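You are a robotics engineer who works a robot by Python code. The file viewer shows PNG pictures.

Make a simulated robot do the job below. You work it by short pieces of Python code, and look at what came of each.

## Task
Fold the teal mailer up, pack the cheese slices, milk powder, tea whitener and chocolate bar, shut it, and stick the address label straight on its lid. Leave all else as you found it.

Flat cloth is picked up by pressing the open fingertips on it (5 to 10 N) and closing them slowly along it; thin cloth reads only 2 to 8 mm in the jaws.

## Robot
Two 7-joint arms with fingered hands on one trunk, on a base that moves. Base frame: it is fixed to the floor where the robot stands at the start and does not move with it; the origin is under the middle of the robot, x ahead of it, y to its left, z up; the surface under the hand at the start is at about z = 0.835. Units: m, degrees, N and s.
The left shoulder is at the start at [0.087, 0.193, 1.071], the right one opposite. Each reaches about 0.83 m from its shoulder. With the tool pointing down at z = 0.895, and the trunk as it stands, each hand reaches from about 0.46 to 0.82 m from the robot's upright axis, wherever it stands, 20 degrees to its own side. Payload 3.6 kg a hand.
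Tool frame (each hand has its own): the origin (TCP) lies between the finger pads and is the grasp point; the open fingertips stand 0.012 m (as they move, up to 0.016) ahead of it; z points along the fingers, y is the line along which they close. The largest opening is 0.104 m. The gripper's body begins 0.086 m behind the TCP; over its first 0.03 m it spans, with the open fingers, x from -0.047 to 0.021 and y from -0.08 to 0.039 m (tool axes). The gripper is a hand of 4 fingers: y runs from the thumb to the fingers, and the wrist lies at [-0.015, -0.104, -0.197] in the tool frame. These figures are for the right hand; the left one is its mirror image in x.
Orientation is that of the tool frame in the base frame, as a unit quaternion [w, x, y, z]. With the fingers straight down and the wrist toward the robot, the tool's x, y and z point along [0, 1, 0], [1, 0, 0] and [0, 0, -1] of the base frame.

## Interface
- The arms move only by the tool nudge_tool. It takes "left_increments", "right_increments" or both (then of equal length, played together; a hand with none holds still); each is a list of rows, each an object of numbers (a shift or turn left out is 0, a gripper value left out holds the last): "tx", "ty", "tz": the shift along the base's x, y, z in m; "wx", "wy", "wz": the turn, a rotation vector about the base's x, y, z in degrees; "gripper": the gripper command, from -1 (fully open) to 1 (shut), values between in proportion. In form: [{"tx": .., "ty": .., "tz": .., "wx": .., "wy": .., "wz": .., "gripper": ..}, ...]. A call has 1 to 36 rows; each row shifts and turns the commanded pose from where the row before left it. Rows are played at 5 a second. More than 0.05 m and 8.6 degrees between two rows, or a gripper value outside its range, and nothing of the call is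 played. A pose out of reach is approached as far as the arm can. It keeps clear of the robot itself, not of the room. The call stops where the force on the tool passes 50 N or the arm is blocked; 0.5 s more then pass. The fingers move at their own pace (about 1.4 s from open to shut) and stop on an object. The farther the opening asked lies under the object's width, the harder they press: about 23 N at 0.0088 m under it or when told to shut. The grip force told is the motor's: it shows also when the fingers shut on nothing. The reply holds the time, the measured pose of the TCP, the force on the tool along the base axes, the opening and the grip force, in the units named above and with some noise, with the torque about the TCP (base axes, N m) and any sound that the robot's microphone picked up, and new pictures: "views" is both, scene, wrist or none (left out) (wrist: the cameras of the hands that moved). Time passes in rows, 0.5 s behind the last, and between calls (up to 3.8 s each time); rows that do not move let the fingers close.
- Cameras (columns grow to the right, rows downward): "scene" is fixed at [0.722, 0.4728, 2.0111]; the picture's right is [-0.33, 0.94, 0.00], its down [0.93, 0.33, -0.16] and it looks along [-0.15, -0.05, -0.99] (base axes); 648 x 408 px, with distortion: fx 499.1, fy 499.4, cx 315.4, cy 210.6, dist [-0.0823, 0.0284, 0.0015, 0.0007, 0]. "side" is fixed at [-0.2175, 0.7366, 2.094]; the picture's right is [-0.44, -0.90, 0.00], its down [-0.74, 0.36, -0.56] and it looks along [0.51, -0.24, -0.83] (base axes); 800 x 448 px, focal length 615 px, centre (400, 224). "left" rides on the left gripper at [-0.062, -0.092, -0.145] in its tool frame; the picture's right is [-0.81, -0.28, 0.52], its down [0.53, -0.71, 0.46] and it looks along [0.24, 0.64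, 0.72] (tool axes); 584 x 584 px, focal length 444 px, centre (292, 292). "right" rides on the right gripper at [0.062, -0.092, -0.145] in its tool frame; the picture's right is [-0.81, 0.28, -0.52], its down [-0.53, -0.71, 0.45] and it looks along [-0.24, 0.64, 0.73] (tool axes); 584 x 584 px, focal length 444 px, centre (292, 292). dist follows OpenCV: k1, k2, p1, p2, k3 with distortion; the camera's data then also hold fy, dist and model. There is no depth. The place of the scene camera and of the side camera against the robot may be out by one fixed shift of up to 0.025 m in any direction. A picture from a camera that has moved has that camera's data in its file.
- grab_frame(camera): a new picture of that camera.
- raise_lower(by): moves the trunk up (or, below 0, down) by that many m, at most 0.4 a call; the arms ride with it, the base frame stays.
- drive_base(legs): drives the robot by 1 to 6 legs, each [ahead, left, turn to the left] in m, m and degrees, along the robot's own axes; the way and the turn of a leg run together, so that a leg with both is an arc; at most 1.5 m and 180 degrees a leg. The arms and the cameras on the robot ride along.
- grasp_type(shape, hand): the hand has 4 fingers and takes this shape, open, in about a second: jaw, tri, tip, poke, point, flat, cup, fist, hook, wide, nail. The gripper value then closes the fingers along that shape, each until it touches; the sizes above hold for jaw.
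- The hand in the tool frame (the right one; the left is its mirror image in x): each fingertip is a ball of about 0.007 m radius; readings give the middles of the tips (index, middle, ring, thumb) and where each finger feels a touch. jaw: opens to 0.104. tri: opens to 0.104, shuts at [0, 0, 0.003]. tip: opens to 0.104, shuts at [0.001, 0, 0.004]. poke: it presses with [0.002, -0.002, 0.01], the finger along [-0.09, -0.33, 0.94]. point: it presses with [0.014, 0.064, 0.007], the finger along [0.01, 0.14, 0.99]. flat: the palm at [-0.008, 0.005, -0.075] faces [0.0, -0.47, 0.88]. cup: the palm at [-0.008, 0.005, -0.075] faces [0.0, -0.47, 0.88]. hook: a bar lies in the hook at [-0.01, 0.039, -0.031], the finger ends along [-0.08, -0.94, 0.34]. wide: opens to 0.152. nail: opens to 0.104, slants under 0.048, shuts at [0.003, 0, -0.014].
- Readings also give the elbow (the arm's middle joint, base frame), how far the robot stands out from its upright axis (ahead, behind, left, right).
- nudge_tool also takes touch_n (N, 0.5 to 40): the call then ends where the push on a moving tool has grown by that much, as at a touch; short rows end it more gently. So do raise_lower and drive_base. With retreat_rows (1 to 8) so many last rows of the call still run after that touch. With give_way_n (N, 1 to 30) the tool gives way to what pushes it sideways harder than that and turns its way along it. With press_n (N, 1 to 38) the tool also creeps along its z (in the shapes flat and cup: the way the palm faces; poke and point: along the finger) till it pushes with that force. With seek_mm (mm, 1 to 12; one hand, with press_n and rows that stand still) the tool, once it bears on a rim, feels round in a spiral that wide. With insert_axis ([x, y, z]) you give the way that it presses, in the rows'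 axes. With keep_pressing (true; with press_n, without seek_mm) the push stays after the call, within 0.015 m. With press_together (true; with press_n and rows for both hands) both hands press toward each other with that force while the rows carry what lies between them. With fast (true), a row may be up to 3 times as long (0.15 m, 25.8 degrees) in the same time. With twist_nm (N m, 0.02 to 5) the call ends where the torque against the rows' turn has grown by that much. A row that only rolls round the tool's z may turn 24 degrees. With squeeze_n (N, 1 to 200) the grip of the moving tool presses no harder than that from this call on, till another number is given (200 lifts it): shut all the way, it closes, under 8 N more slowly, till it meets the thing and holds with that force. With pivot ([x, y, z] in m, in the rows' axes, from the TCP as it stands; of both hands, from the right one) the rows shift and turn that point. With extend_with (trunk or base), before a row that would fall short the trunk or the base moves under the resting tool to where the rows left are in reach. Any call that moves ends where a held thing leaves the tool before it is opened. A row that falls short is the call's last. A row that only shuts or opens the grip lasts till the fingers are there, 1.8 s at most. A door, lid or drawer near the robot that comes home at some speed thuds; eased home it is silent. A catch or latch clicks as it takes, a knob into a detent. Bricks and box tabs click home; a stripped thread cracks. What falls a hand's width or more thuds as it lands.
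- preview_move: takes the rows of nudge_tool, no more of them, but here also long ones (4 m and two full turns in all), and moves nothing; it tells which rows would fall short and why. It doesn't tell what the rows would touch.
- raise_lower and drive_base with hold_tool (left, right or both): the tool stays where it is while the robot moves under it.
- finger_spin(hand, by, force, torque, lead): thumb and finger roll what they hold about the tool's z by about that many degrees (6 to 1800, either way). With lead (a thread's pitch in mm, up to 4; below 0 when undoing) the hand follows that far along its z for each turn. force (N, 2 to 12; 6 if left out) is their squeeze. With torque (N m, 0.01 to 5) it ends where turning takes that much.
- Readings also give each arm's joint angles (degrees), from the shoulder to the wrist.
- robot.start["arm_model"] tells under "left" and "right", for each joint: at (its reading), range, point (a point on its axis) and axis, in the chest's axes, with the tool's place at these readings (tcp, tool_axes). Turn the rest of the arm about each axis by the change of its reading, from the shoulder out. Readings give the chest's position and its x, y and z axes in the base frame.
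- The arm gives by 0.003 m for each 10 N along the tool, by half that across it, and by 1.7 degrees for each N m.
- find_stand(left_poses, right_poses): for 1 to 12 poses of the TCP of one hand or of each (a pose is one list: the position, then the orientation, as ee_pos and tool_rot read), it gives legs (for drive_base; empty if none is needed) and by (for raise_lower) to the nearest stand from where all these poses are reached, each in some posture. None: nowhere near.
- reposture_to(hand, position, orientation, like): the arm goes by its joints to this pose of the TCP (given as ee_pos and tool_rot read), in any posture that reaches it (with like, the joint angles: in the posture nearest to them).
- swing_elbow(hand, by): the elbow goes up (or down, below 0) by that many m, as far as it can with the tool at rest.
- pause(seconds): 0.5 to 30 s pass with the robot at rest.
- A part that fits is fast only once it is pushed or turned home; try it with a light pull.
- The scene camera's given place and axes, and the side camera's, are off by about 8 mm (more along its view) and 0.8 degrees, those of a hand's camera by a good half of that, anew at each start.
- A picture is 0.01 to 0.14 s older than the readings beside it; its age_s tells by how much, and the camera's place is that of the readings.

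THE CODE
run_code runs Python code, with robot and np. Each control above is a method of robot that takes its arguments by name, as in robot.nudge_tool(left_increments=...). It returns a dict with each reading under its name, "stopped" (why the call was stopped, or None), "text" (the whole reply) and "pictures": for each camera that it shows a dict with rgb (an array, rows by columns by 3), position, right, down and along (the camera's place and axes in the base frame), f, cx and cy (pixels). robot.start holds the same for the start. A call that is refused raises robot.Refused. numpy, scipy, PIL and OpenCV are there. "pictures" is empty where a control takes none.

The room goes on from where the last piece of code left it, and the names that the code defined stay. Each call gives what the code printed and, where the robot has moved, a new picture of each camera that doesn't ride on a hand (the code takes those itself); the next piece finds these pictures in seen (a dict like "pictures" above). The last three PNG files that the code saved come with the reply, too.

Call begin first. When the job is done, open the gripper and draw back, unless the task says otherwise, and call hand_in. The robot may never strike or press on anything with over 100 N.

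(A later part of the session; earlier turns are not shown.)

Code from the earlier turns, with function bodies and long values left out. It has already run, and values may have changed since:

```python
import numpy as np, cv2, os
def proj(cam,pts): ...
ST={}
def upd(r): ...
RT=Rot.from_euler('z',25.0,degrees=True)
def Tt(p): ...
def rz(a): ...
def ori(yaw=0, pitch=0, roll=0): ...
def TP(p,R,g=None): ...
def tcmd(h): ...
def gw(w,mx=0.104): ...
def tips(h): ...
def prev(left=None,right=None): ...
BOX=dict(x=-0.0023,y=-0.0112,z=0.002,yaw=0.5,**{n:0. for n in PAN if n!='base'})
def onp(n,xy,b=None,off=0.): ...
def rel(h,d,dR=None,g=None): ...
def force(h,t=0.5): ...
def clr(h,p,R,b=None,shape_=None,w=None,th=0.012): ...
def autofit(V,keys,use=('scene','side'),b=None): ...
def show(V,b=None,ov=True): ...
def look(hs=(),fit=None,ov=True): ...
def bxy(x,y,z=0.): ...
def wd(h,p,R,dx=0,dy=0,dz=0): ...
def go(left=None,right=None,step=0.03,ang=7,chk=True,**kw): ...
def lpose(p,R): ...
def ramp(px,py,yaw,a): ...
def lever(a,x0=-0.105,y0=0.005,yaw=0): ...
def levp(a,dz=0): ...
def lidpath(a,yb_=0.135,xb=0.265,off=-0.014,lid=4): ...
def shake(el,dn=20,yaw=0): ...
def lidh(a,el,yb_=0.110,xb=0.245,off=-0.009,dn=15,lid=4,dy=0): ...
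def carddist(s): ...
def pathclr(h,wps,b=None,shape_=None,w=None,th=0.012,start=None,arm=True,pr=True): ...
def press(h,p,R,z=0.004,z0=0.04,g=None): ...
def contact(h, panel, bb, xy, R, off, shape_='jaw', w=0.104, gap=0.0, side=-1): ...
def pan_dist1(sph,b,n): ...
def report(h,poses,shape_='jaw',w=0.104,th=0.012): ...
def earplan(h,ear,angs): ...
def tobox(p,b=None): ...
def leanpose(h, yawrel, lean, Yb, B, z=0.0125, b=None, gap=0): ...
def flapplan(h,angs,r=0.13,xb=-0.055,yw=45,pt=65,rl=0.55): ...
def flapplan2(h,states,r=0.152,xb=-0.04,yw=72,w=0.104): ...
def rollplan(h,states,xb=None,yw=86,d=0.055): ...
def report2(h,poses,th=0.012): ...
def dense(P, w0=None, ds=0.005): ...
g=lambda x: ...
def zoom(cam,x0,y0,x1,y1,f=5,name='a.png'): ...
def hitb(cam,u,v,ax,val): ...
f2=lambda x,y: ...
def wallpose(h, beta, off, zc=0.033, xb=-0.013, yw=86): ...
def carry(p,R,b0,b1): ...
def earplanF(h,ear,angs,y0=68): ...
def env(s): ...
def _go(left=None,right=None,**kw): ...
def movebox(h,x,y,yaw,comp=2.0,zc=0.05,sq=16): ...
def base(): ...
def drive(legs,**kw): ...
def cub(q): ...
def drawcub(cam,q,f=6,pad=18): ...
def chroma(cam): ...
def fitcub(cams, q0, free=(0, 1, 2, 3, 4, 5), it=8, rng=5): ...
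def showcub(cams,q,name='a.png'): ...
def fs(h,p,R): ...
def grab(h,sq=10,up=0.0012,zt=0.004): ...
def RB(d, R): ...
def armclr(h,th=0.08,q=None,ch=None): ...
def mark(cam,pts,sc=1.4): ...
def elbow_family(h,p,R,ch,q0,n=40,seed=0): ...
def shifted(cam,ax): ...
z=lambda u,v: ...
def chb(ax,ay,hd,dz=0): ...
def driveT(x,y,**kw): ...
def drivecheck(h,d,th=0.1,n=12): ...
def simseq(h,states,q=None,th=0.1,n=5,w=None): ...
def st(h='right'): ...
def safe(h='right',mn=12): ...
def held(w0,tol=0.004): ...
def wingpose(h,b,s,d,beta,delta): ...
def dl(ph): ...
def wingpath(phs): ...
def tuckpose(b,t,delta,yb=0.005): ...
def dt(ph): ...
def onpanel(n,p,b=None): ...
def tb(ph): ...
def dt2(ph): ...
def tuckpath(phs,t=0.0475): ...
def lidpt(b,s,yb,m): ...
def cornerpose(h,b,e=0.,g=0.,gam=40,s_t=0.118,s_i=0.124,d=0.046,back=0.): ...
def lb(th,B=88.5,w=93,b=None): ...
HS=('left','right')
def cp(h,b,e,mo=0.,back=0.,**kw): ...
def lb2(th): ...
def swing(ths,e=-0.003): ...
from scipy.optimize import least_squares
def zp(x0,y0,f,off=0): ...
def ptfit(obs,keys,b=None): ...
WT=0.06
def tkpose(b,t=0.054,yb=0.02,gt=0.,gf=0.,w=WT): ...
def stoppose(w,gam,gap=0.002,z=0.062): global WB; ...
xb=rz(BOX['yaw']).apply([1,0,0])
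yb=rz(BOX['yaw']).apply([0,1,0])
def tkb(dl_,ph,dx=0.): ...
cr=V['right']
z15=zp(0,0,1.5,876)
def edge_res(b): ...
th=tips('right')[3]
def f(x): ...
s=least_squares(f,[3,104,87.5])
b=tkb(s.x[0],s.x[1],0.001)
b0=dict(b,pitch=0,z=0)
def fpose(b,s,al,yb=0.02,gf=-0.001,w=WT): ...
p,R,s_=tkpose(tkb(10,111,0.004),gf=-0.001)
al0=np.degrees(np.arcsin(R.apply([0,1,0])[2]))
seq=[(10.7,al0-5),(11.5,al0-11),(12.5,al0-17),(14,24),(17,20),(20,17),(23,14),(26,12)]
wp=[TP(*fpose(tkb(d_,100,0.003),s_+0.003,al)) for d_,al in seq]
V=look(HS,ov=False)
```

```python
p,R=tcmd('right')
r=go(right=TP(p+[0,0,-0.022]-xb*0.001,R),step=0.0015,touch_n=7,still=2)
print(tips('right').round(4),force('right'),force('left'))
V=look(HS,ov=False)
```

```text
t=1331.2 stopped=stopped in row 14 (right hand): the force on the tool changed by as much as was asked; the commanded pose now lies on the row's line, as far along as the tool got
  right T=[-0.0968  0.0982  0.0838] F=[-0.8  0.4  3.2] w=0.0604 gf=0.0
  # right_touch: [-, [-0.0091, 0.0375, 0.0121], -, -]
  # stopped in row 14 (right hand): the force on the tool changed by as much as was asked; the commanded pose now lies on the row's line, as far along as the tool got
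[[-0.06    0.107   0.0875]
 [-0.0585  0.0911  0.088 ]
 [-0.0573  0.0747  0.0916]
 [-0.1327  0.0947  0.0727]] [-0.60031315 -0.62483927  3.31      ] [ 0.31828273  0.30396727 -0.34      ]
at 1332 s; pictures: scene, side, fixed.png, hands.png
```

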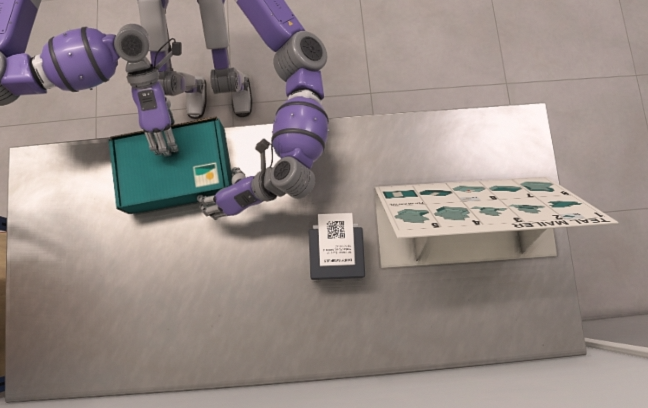

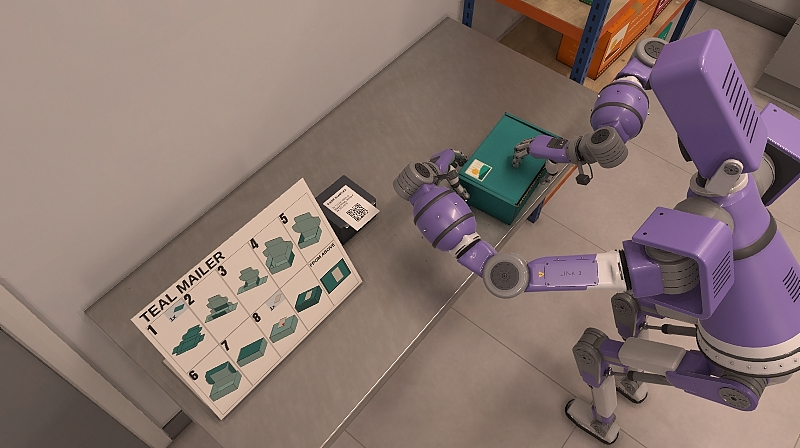

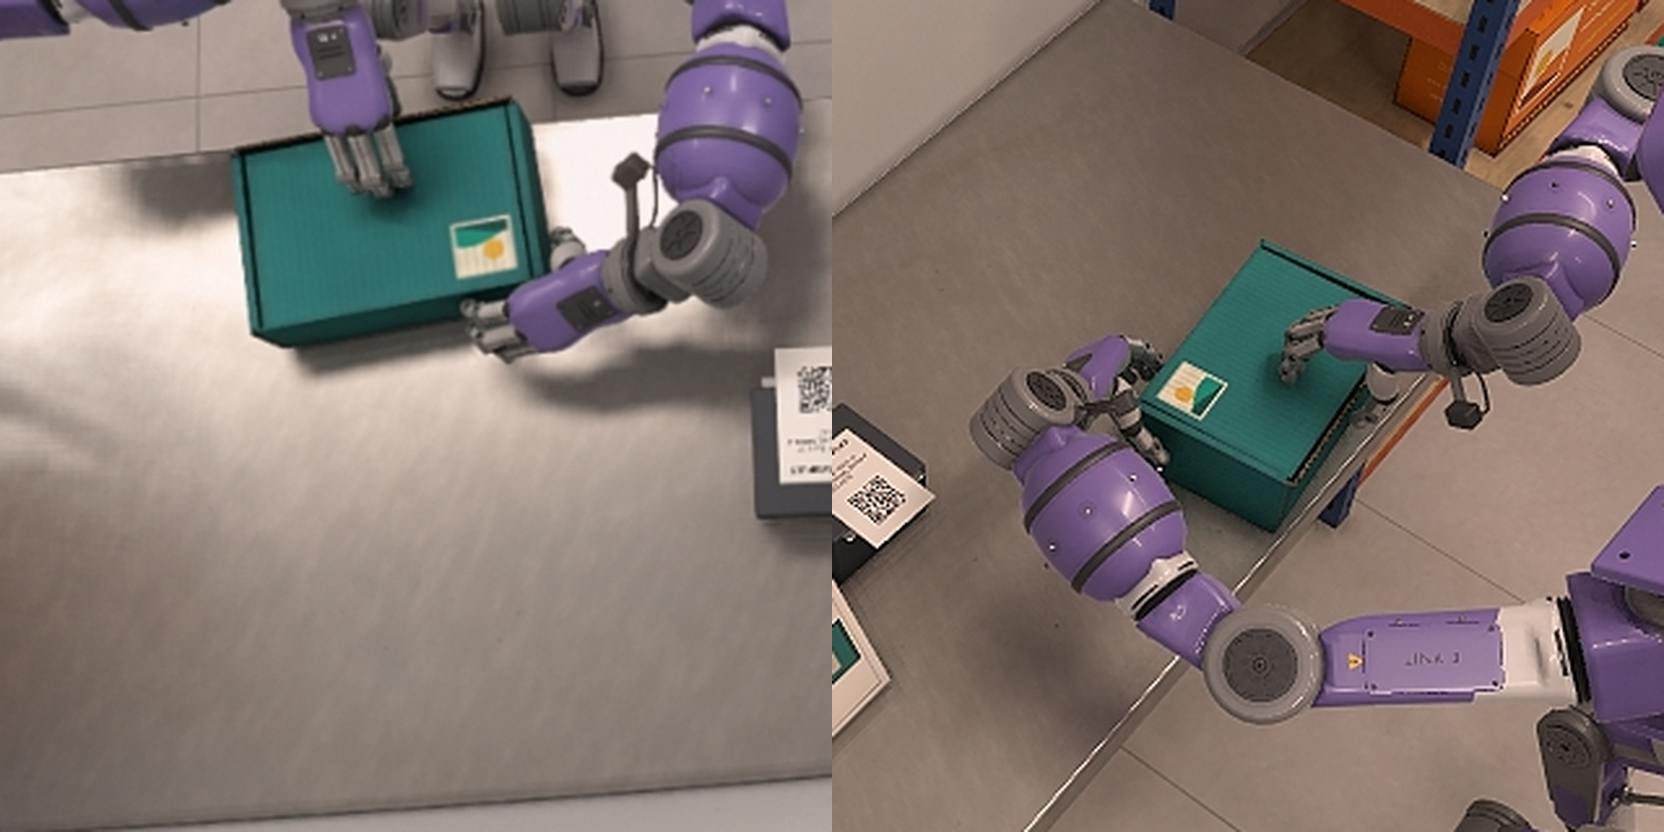

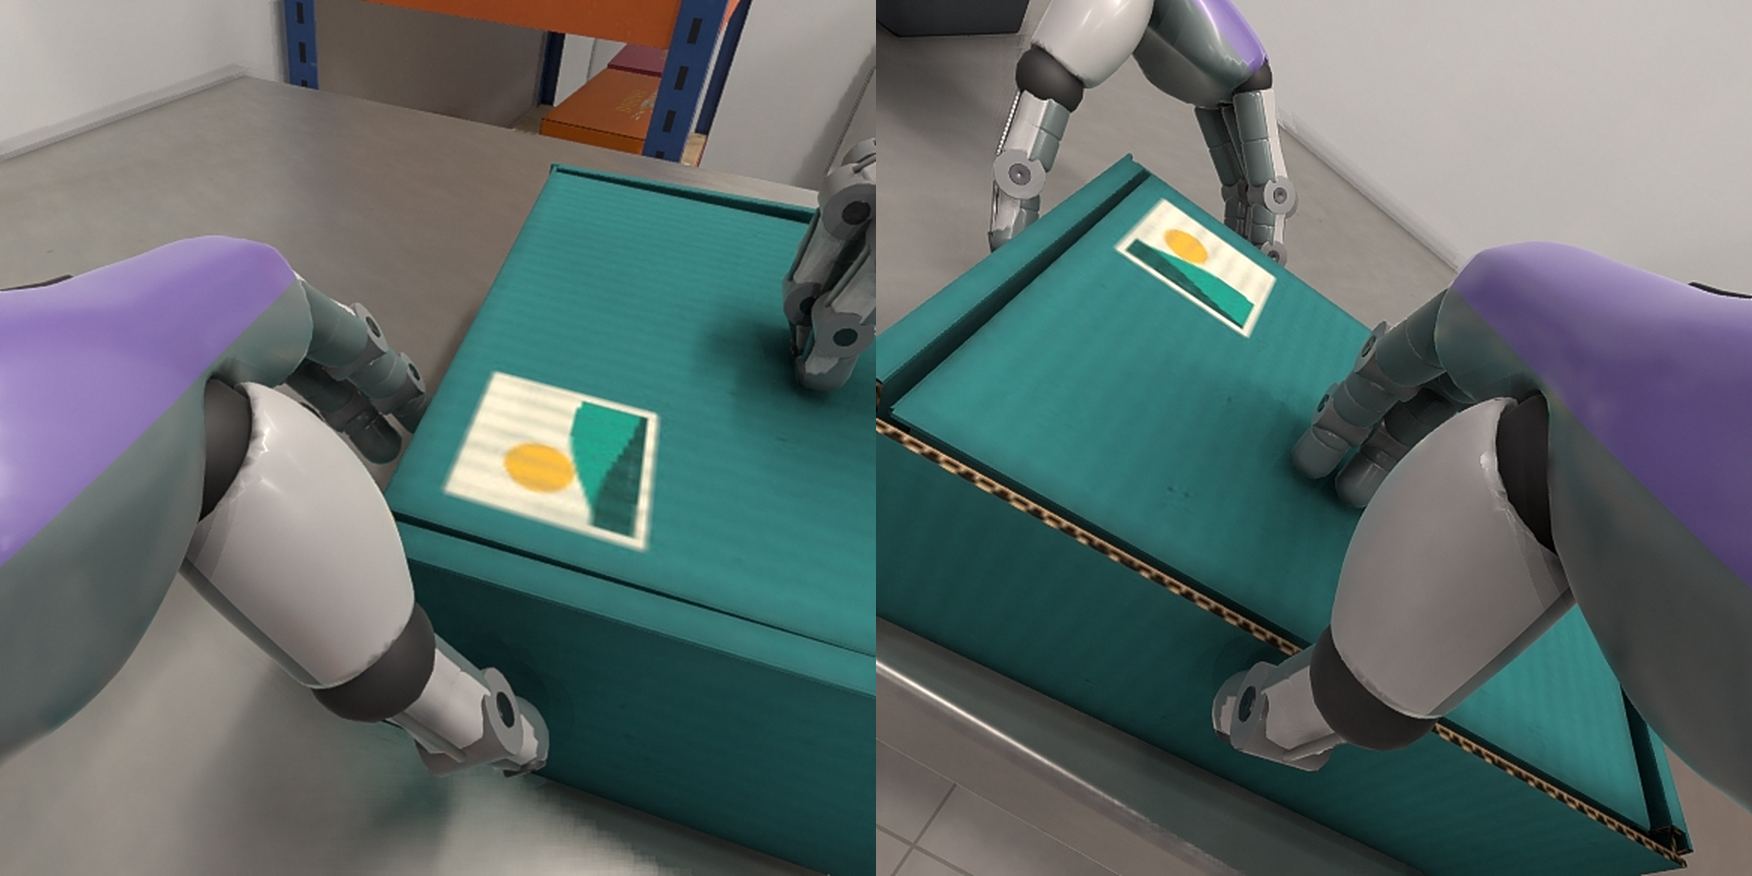

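```python
for k in range(3):
    go(right=rel('right',[0,0,0.003]),step=0.001,still=2,quiet=True);print(tips('right')[:2,2].round(4),RT.inv().apply(ST['right_mean force']).round(2),ST['right_touch'])
go(right=rel('right',[0,0,0.04]),step=0.01,quiet=True)
go(left=rel('left',xb*0.01+yb*0.008),step=0.005,quiet=True)
go(left=[rel('left',[0,0.03,0.07]),TP(bxy(-0.06,0.24,0.17),rz(BOX['yaw'])*ori(-35,10))],right=TP(bxy(-0.09,-0.2,0.17),rz(BOX['yaw'])*ori(25,10)),step=0.02,quiet=True)
upd(robot.pause(seconds=5))
BOX.update(lid=89,B=90,tuck=90,wL=90,wR=90)
V=look(HS,ov=False)
```

```text
[0.089  0.0896] [ 0.52  0.18 -0.22] [None, [-0.0088, 0.0372, 0.0123], None, None]
[0.0934 0.0939] [ 0.02 -0.11 -0.18] [None, [-0.0088, 0.0372, 0.0123], None, None]
[0.0953 0.0958] [-0.    0.17  0.13] [None, [-0.0088, 0.0372, 0.0123], None, None]
at 1346 s; pictures: scene, side, fixed.png, hands.png
```

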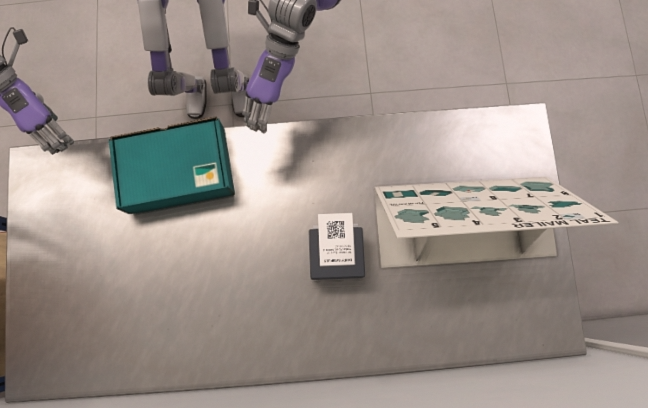

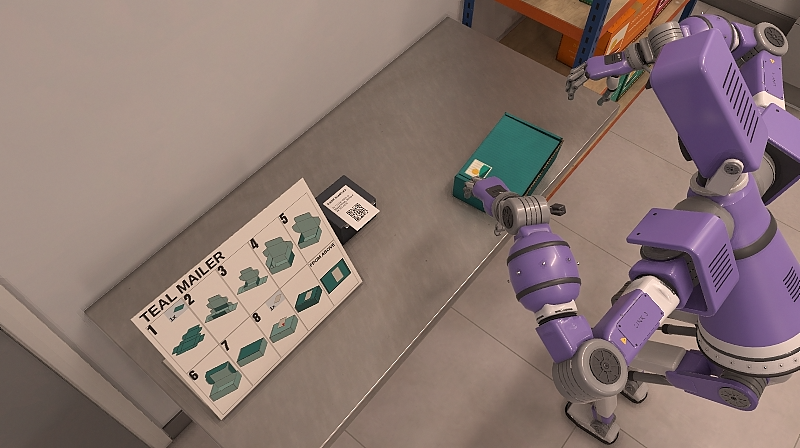

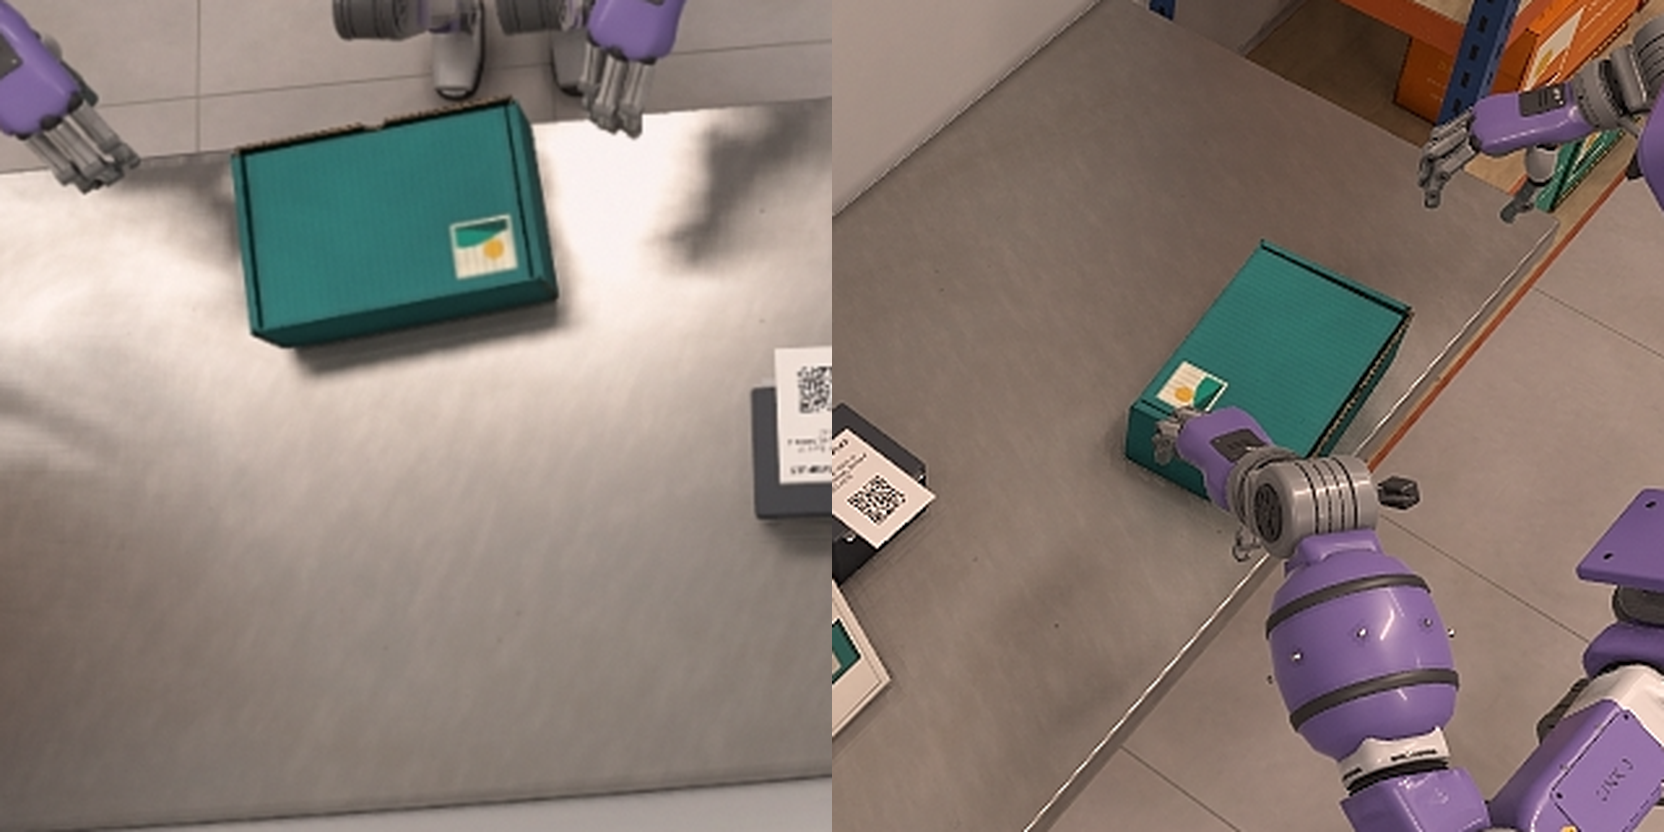

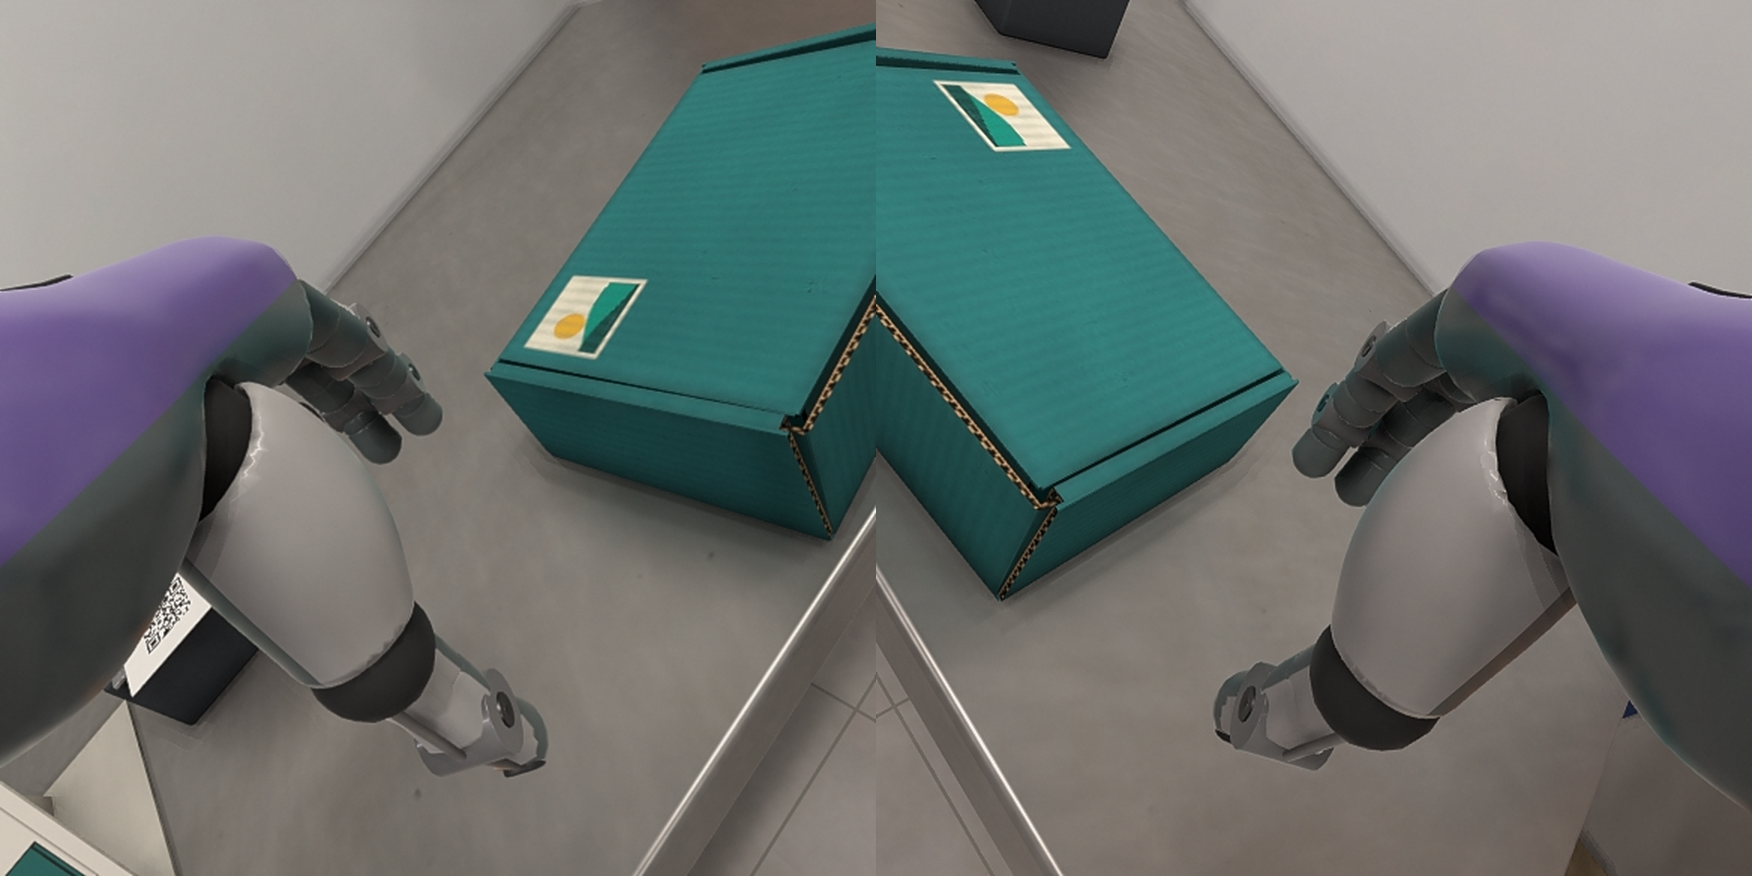

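```python
BOX.update(x=-0.0325,y=0.0845,z=-0.001,pitch=0,yaw=5.1,F=87,B=90,lid=90.5)
BOX.update(autofit(V,['x','y','yaw'],use=('scene','side','left','right')))
b,hd=base();d=rz(-hd).apply([-0.64-b[0],0.02-b[1],0]);drive([[d[0],d[1],-hd]])
R=rz(BOX['yaw']+3)*ori(0,0,-25);p=bxy(0,0.155,0.035)
wp=[TP(p+[0,0.02,0.09],R,gw(0.09)),TP(p,R)]
R2=rz(3)*ori(0,0,-25);p2=np.array([BOX['x']+0.002,0.015+0.141,0.035])
pathclr('left',wp,th=0.03,w=0.09);prev(left=wp+[TP(p2,R2)])
go(left=wp,step=0.02,quiet=True)
go(left=TP(p2,R2),step=0.005,ang=1,still=1)
go(left=[rel('left',[0,0.02,0.005]),rel('left',[-0.03,0.05,0.11])],step=0.02,quiet=True)
BOX.update(y=0.015,yaw=0)
V=look(HS);BOX.update(autofit(V,['x','y','yaw'],use=('scene','side','left','right')));show(V)
```

```text
{'x': -0.033, 'y': 0.084, 'yaw': 5.2936}
stopped None base (array([-0.63952995,  0.02126985]), -0.10000000000000142) ['stands out: [0.544, 0.283, 0.573, 0.538]']
left [{}, {'B': 29, 'eFL': 17, 'eBL': 17, 'sL': 15, 'tL': 25, 'iL': 22, 'wL': 24, 'table': 12}]
every row is in reach
t=1354.8 stopped=None
  left T=[-0.0303  0.1545  0.0365] F=[-0.   1.6  0.5] w=0.0887 gf=0.1
  # left_touch: [[-0.0117, 0.0514, 0.0072], -, -, [-0.0059, -0.0527, 0.0061]]
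{'x': -0.0291, 'y': 0.015, 'yaw': 0.5542}
at 1357 s; pictures: scene, side, fixed.png, hands.png
```

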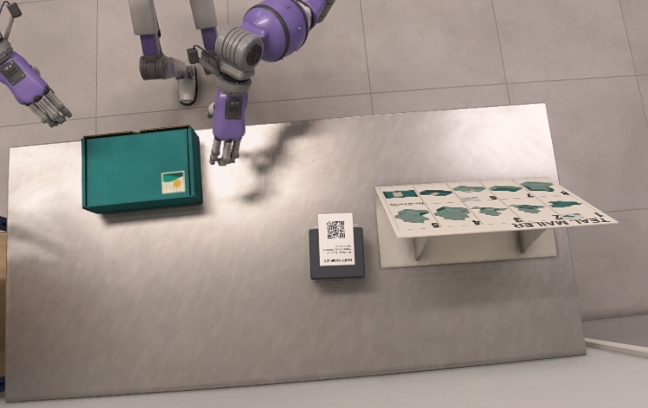

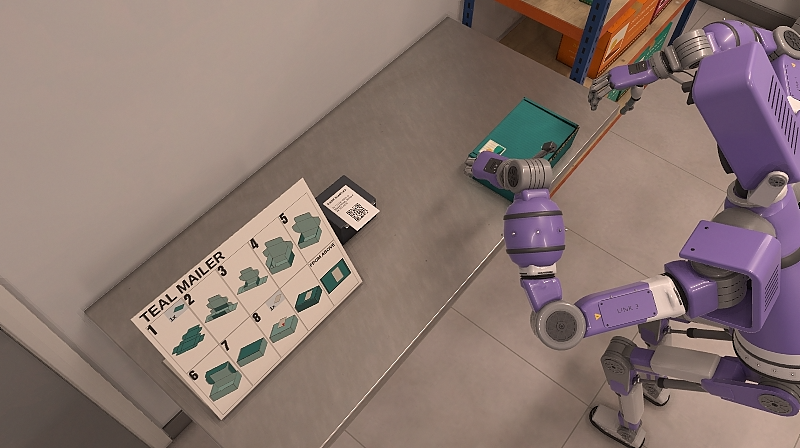

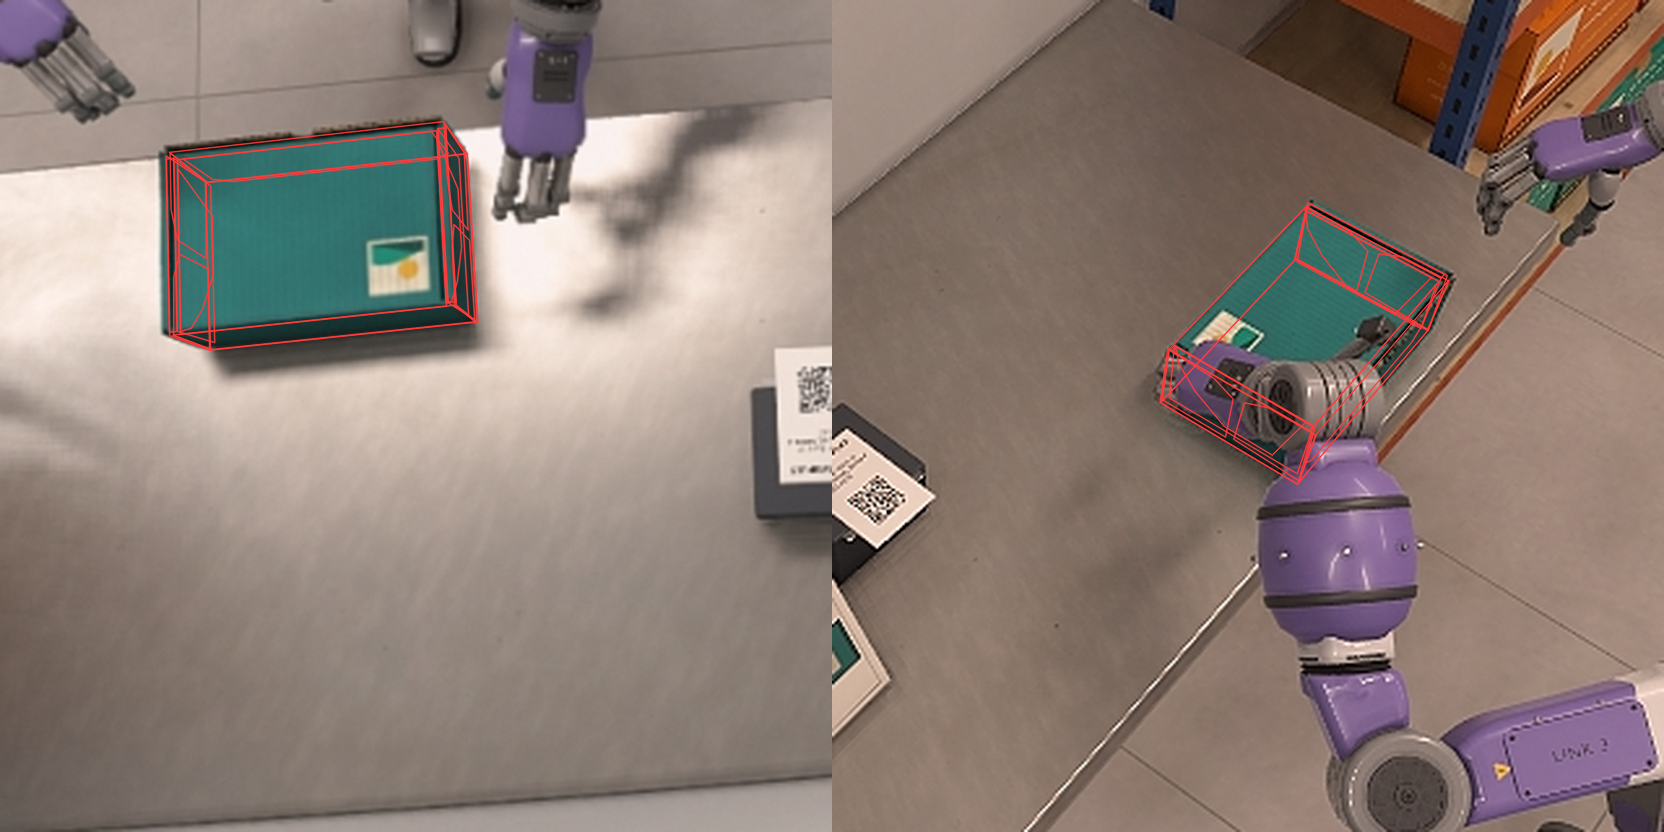

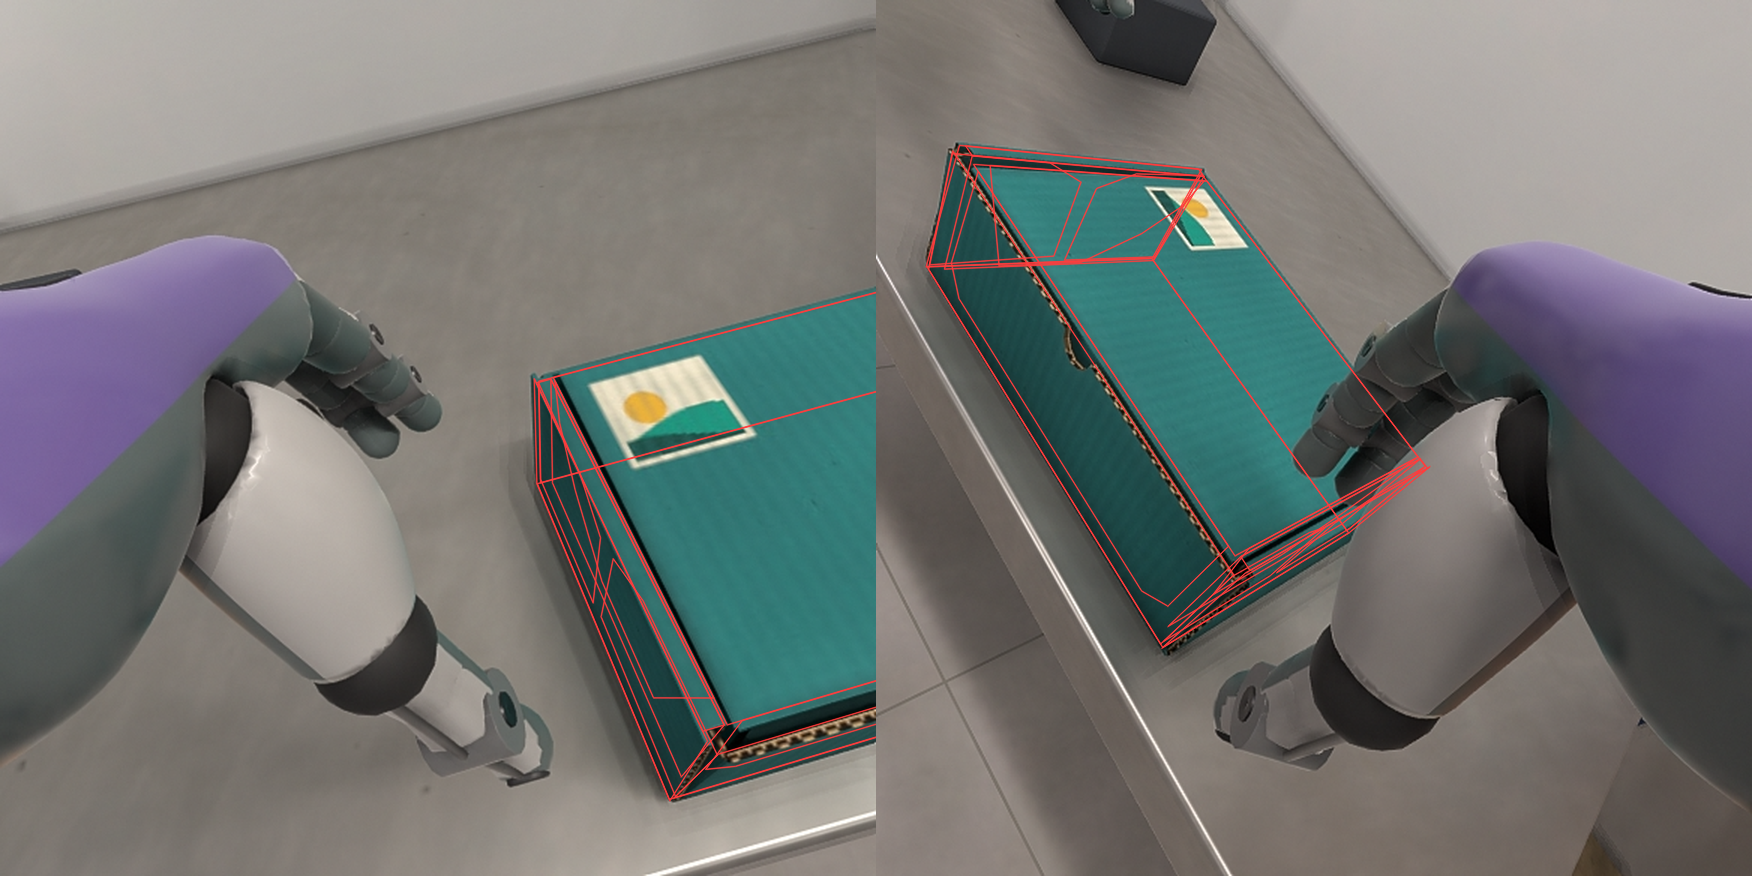

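```python
wp={};push={}
for h in HS:
    sg=1 if h=='left' else -1;R=ori(-sg*20,32);p=np.array([BOX['x']-0.0835-0.035,0.013+sg*0.085,0.045])
    wp[h]=[TP(p+[-0.005,sg*0.1,0.09],R,gw(0.004)),TP(p,R)];push[h]=TP([-0.003-0.0835-0.0135,p[1],0.045],R)
    pathclr(h,wp[h],th=0.03,w=0.004);print(clr(h,Tt(push[h][0]),R,dict(BOX,x=-0.003),'jaw',0.004,0.02),wd(h,p,R))
prev(**{h:wp[h]+[push[h]] for h in HS})
```

```text
left [{}, {'F': 3, 'lid': 11, 'tuck': 9, 'eFL': 3, 'sL': 6, 'tL': 10, 'iL': 10, 'wL': 19}]
{'F': -10, 'lid': -7, 'tuck': -10, 'eFL': 4, 'sL': 6, 'tL': -1, 'iL': -1, 'wL': 2} (0.246, array([-0.32,  0.18,  0.16]))
right [{}, {'F': 5, 'lid': 13, 'tuck': 11, 'eFR': 5, 'sR': 9, 'tR': 12, 'iR': 12, 'wR': 21}]
{'F': -10, 'lid': -6, 'tuck': -10, 'eFR': 2, 'sR': 3, 'tR': -3, 'iR': -3, 'wR': 2} (0.245, array([-0.32, -0.15,  0.16]))
left hand would fall short: row 4, 5, 6, 7 (row 4: joint 4 at its end (1 is at the shoulder); short by 0.005 m and 2.0 degrees; another posture of the arm reaches the last pose; with extend_with the robot looks for a place from which the rows are in reach)
right hand would fall short: row 3, 4, 5 (row 3: joint 4 at its end (1 is at the shoulder); short by 0.041 m and 1.0 degrees; another posture of the arm reaches the last pose; with extend_with the robot looks for a place from which the rows are in reach)
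at 1357 s; pictures: scene, side
```

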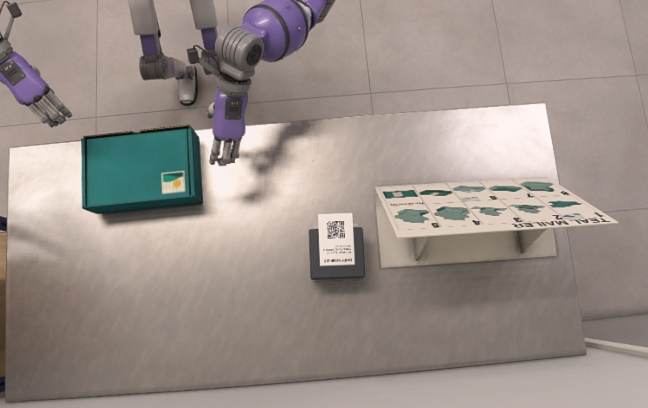

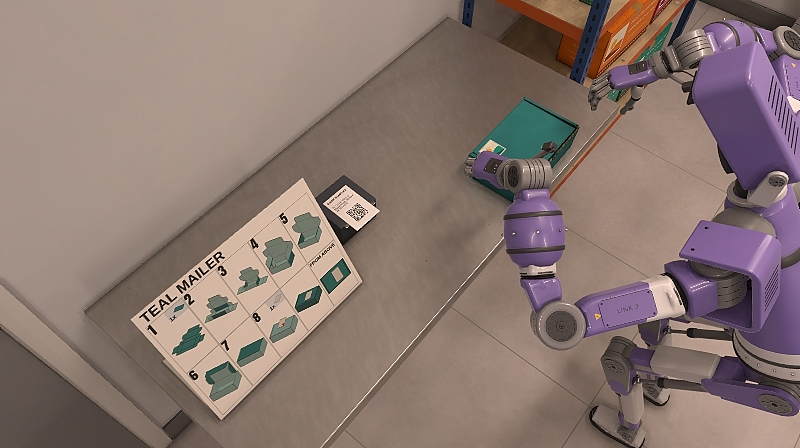

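```python
wp={};push={}
for h in HS:
    sg=1 if h=='left' else -1;R=ori(-sg*15,28);P=np.array([BOX['x']-0.0835-0.022,0.013+sg*0.10,0.05]);p=P-R.apply([0,-0.06,0.002])
    wp[h]=[TP(p+[0,sg*0.03,0.075],R,-1),TP(p,R)];push[h]=TP(np.array([-0.003-0.0835-0.008,P[1],0.05])-R.apply([0,-0.06,0.002]),R)
    pathclr(h,wp[h],th=0.03,w=0.104);print(clr(h,Tt(push[h][0]),R,dict(BOX,x=-0.003),'jaw',0.104,0.02),wd(h,p,R))
prev(**{h:wp[h]+[push[h]] for h in HS})
go(**wp,step=0.02,quiet=True)
go(**push,step=0.004,still=1)
go(**{h:[rel(h,[-0.012,0,0.003]),rel(h,[-0.012,(0.09 if h=='left' else -0.09),0.1])] for h in HS},step=0.015,quiet=True)
BOX.update(x=-0.003,yaw=0)
V=look(HS);BOX.update(autofit(V,['x','y','yaw'],use=('scene','side','left','right')));show(V)
```

```text
left [{}, {'F': 9, 'lid': 16, 'tuck': 16, 'eFL': 14, 'sL': 18, 'tL': 17, 'iL': 17, 'wL': 24}]
{'F': -4, 'lid': 10, 'tuck': 2, 'eFL': 17, 'tL': 18, 'iL': 15} (0.301, array([-0.26,  0.16,  0.21]))
right [{}, {'F': 11, 'lid': 17, 'tuck': 18, 'eFR': 14, 'sR': 18, 'tR': 19, 'iR': 19, 'wR': 22}]
{'F': -2, 'lid': 12, 'tuck': 4, 'eFR': 16, 'sR': 19, 'tR': 18, 'iR': 15} (0.3, array([-0.26, -0.14,  0.21]))
every row is in reach
t=1362.6 stopped=None
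  left T=[-0.0436  0.0993  0.0811] F=[-0.2 -0.1  0.2] w=0.0952 gf=0.0
  right T=[-0.0439 -0.0749  0.0788] F=[-0.4  0.2 -1.4] w=0.0993 gf=0.1
  # right_touch: [-, -, -, [-0.0015, -0.0532, 0.0035]]
{'x': 0.002, 'y': 0.0111, 'yaw': -0.0469}
at 1368 s; pictures: scene, side, fixed.png, hands.png
```

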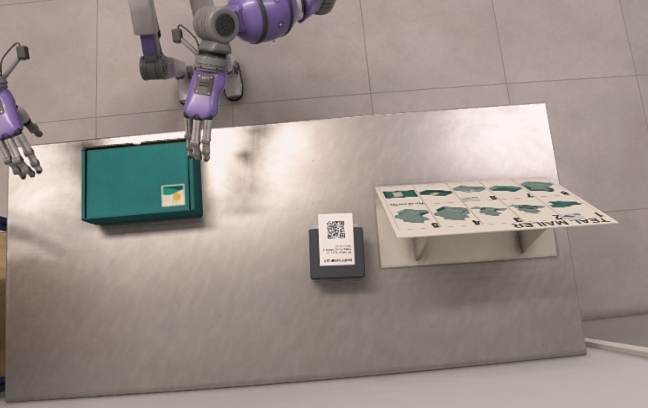

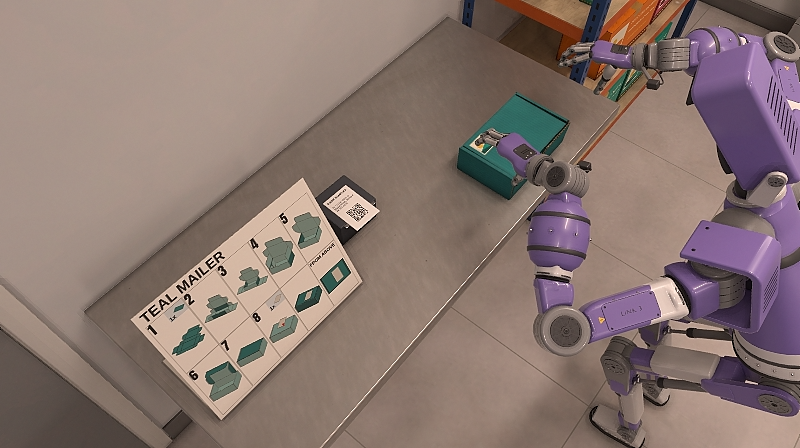

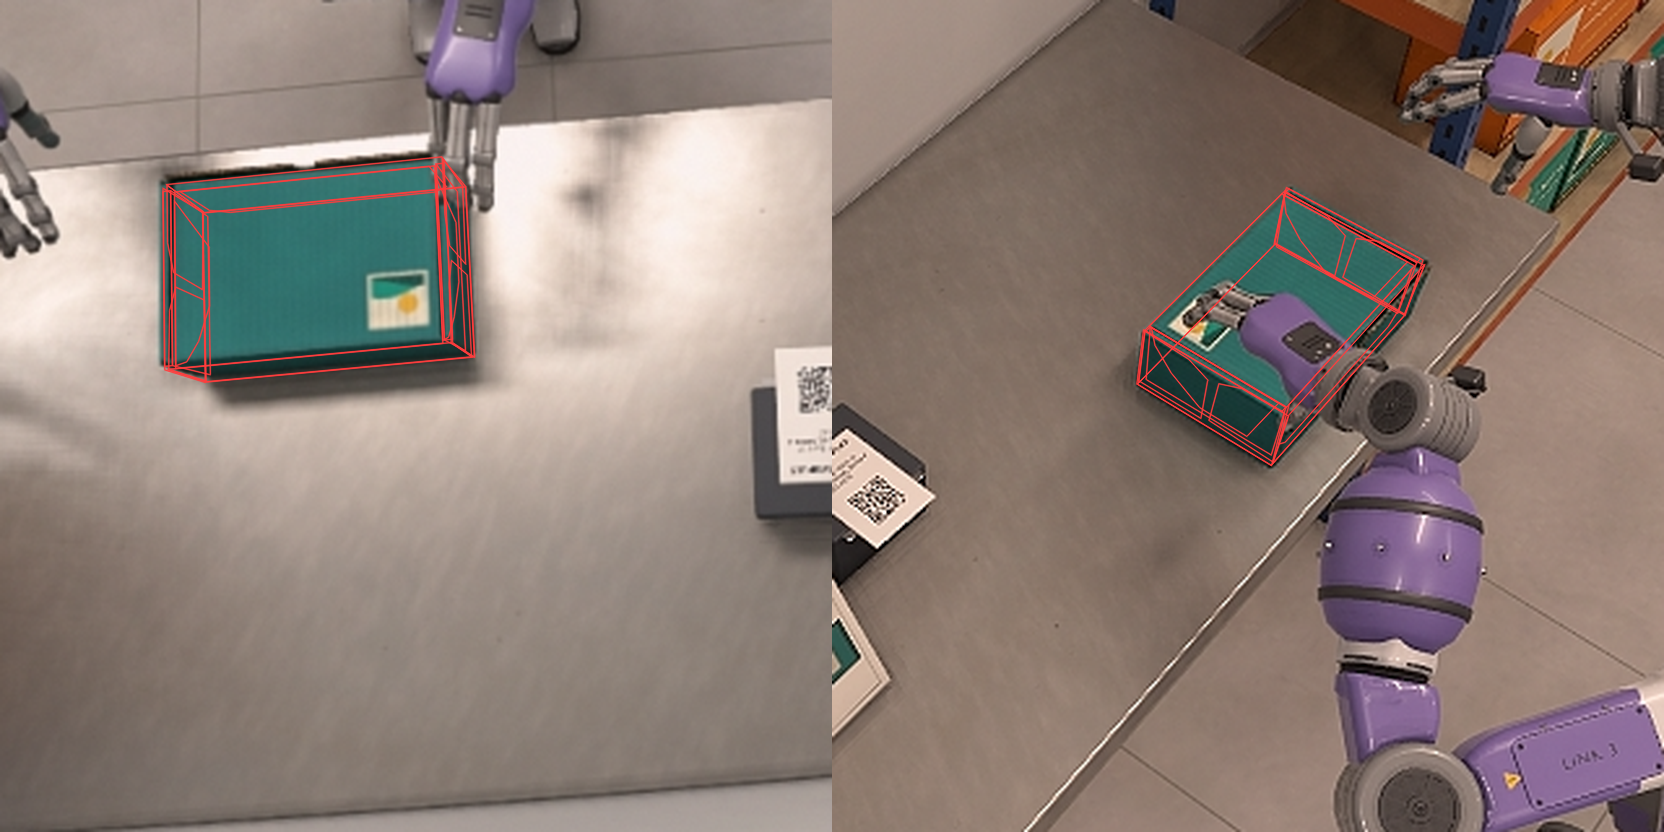

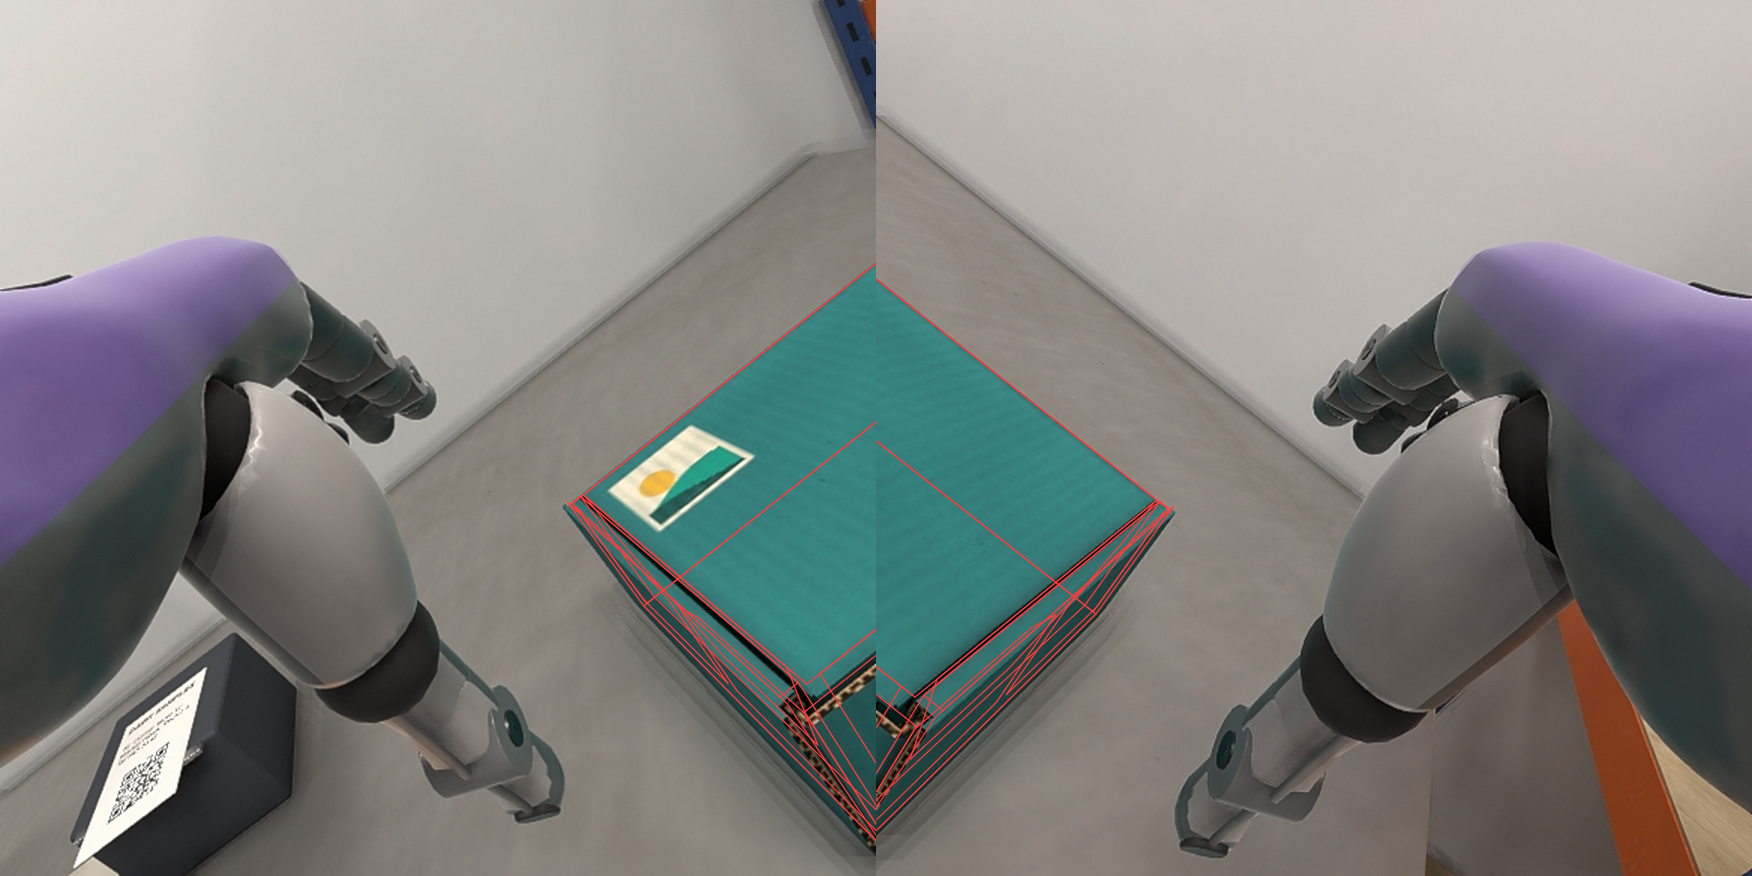

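```python
driveT(-0.58,0.26)
wl=[TP([-0.02,0.50,0.15],ori(-25,25),gw(0.04))];wr=[TP([0.08,0.26,0.16],ori(45,15),gw(0.04))]
pathclr('left',wl,th=0.05);pathclr('right',wr,th=0.05);prev(left=wl,right=wr)
go(left=wl,right=wr,step=0.025,quiet=True)
VA=look(HS,ov=False)
```

```text
stopped None base (array([-0.58309523,  0.25468907]), 0.10000000000000142) ['stands out: [0.653, 0.284, 0.522, 0.537]']
left [{}]
right [{}]
every row is in reach
at 1377 s; pictures: scene, side, fixed.png, hands.png
```

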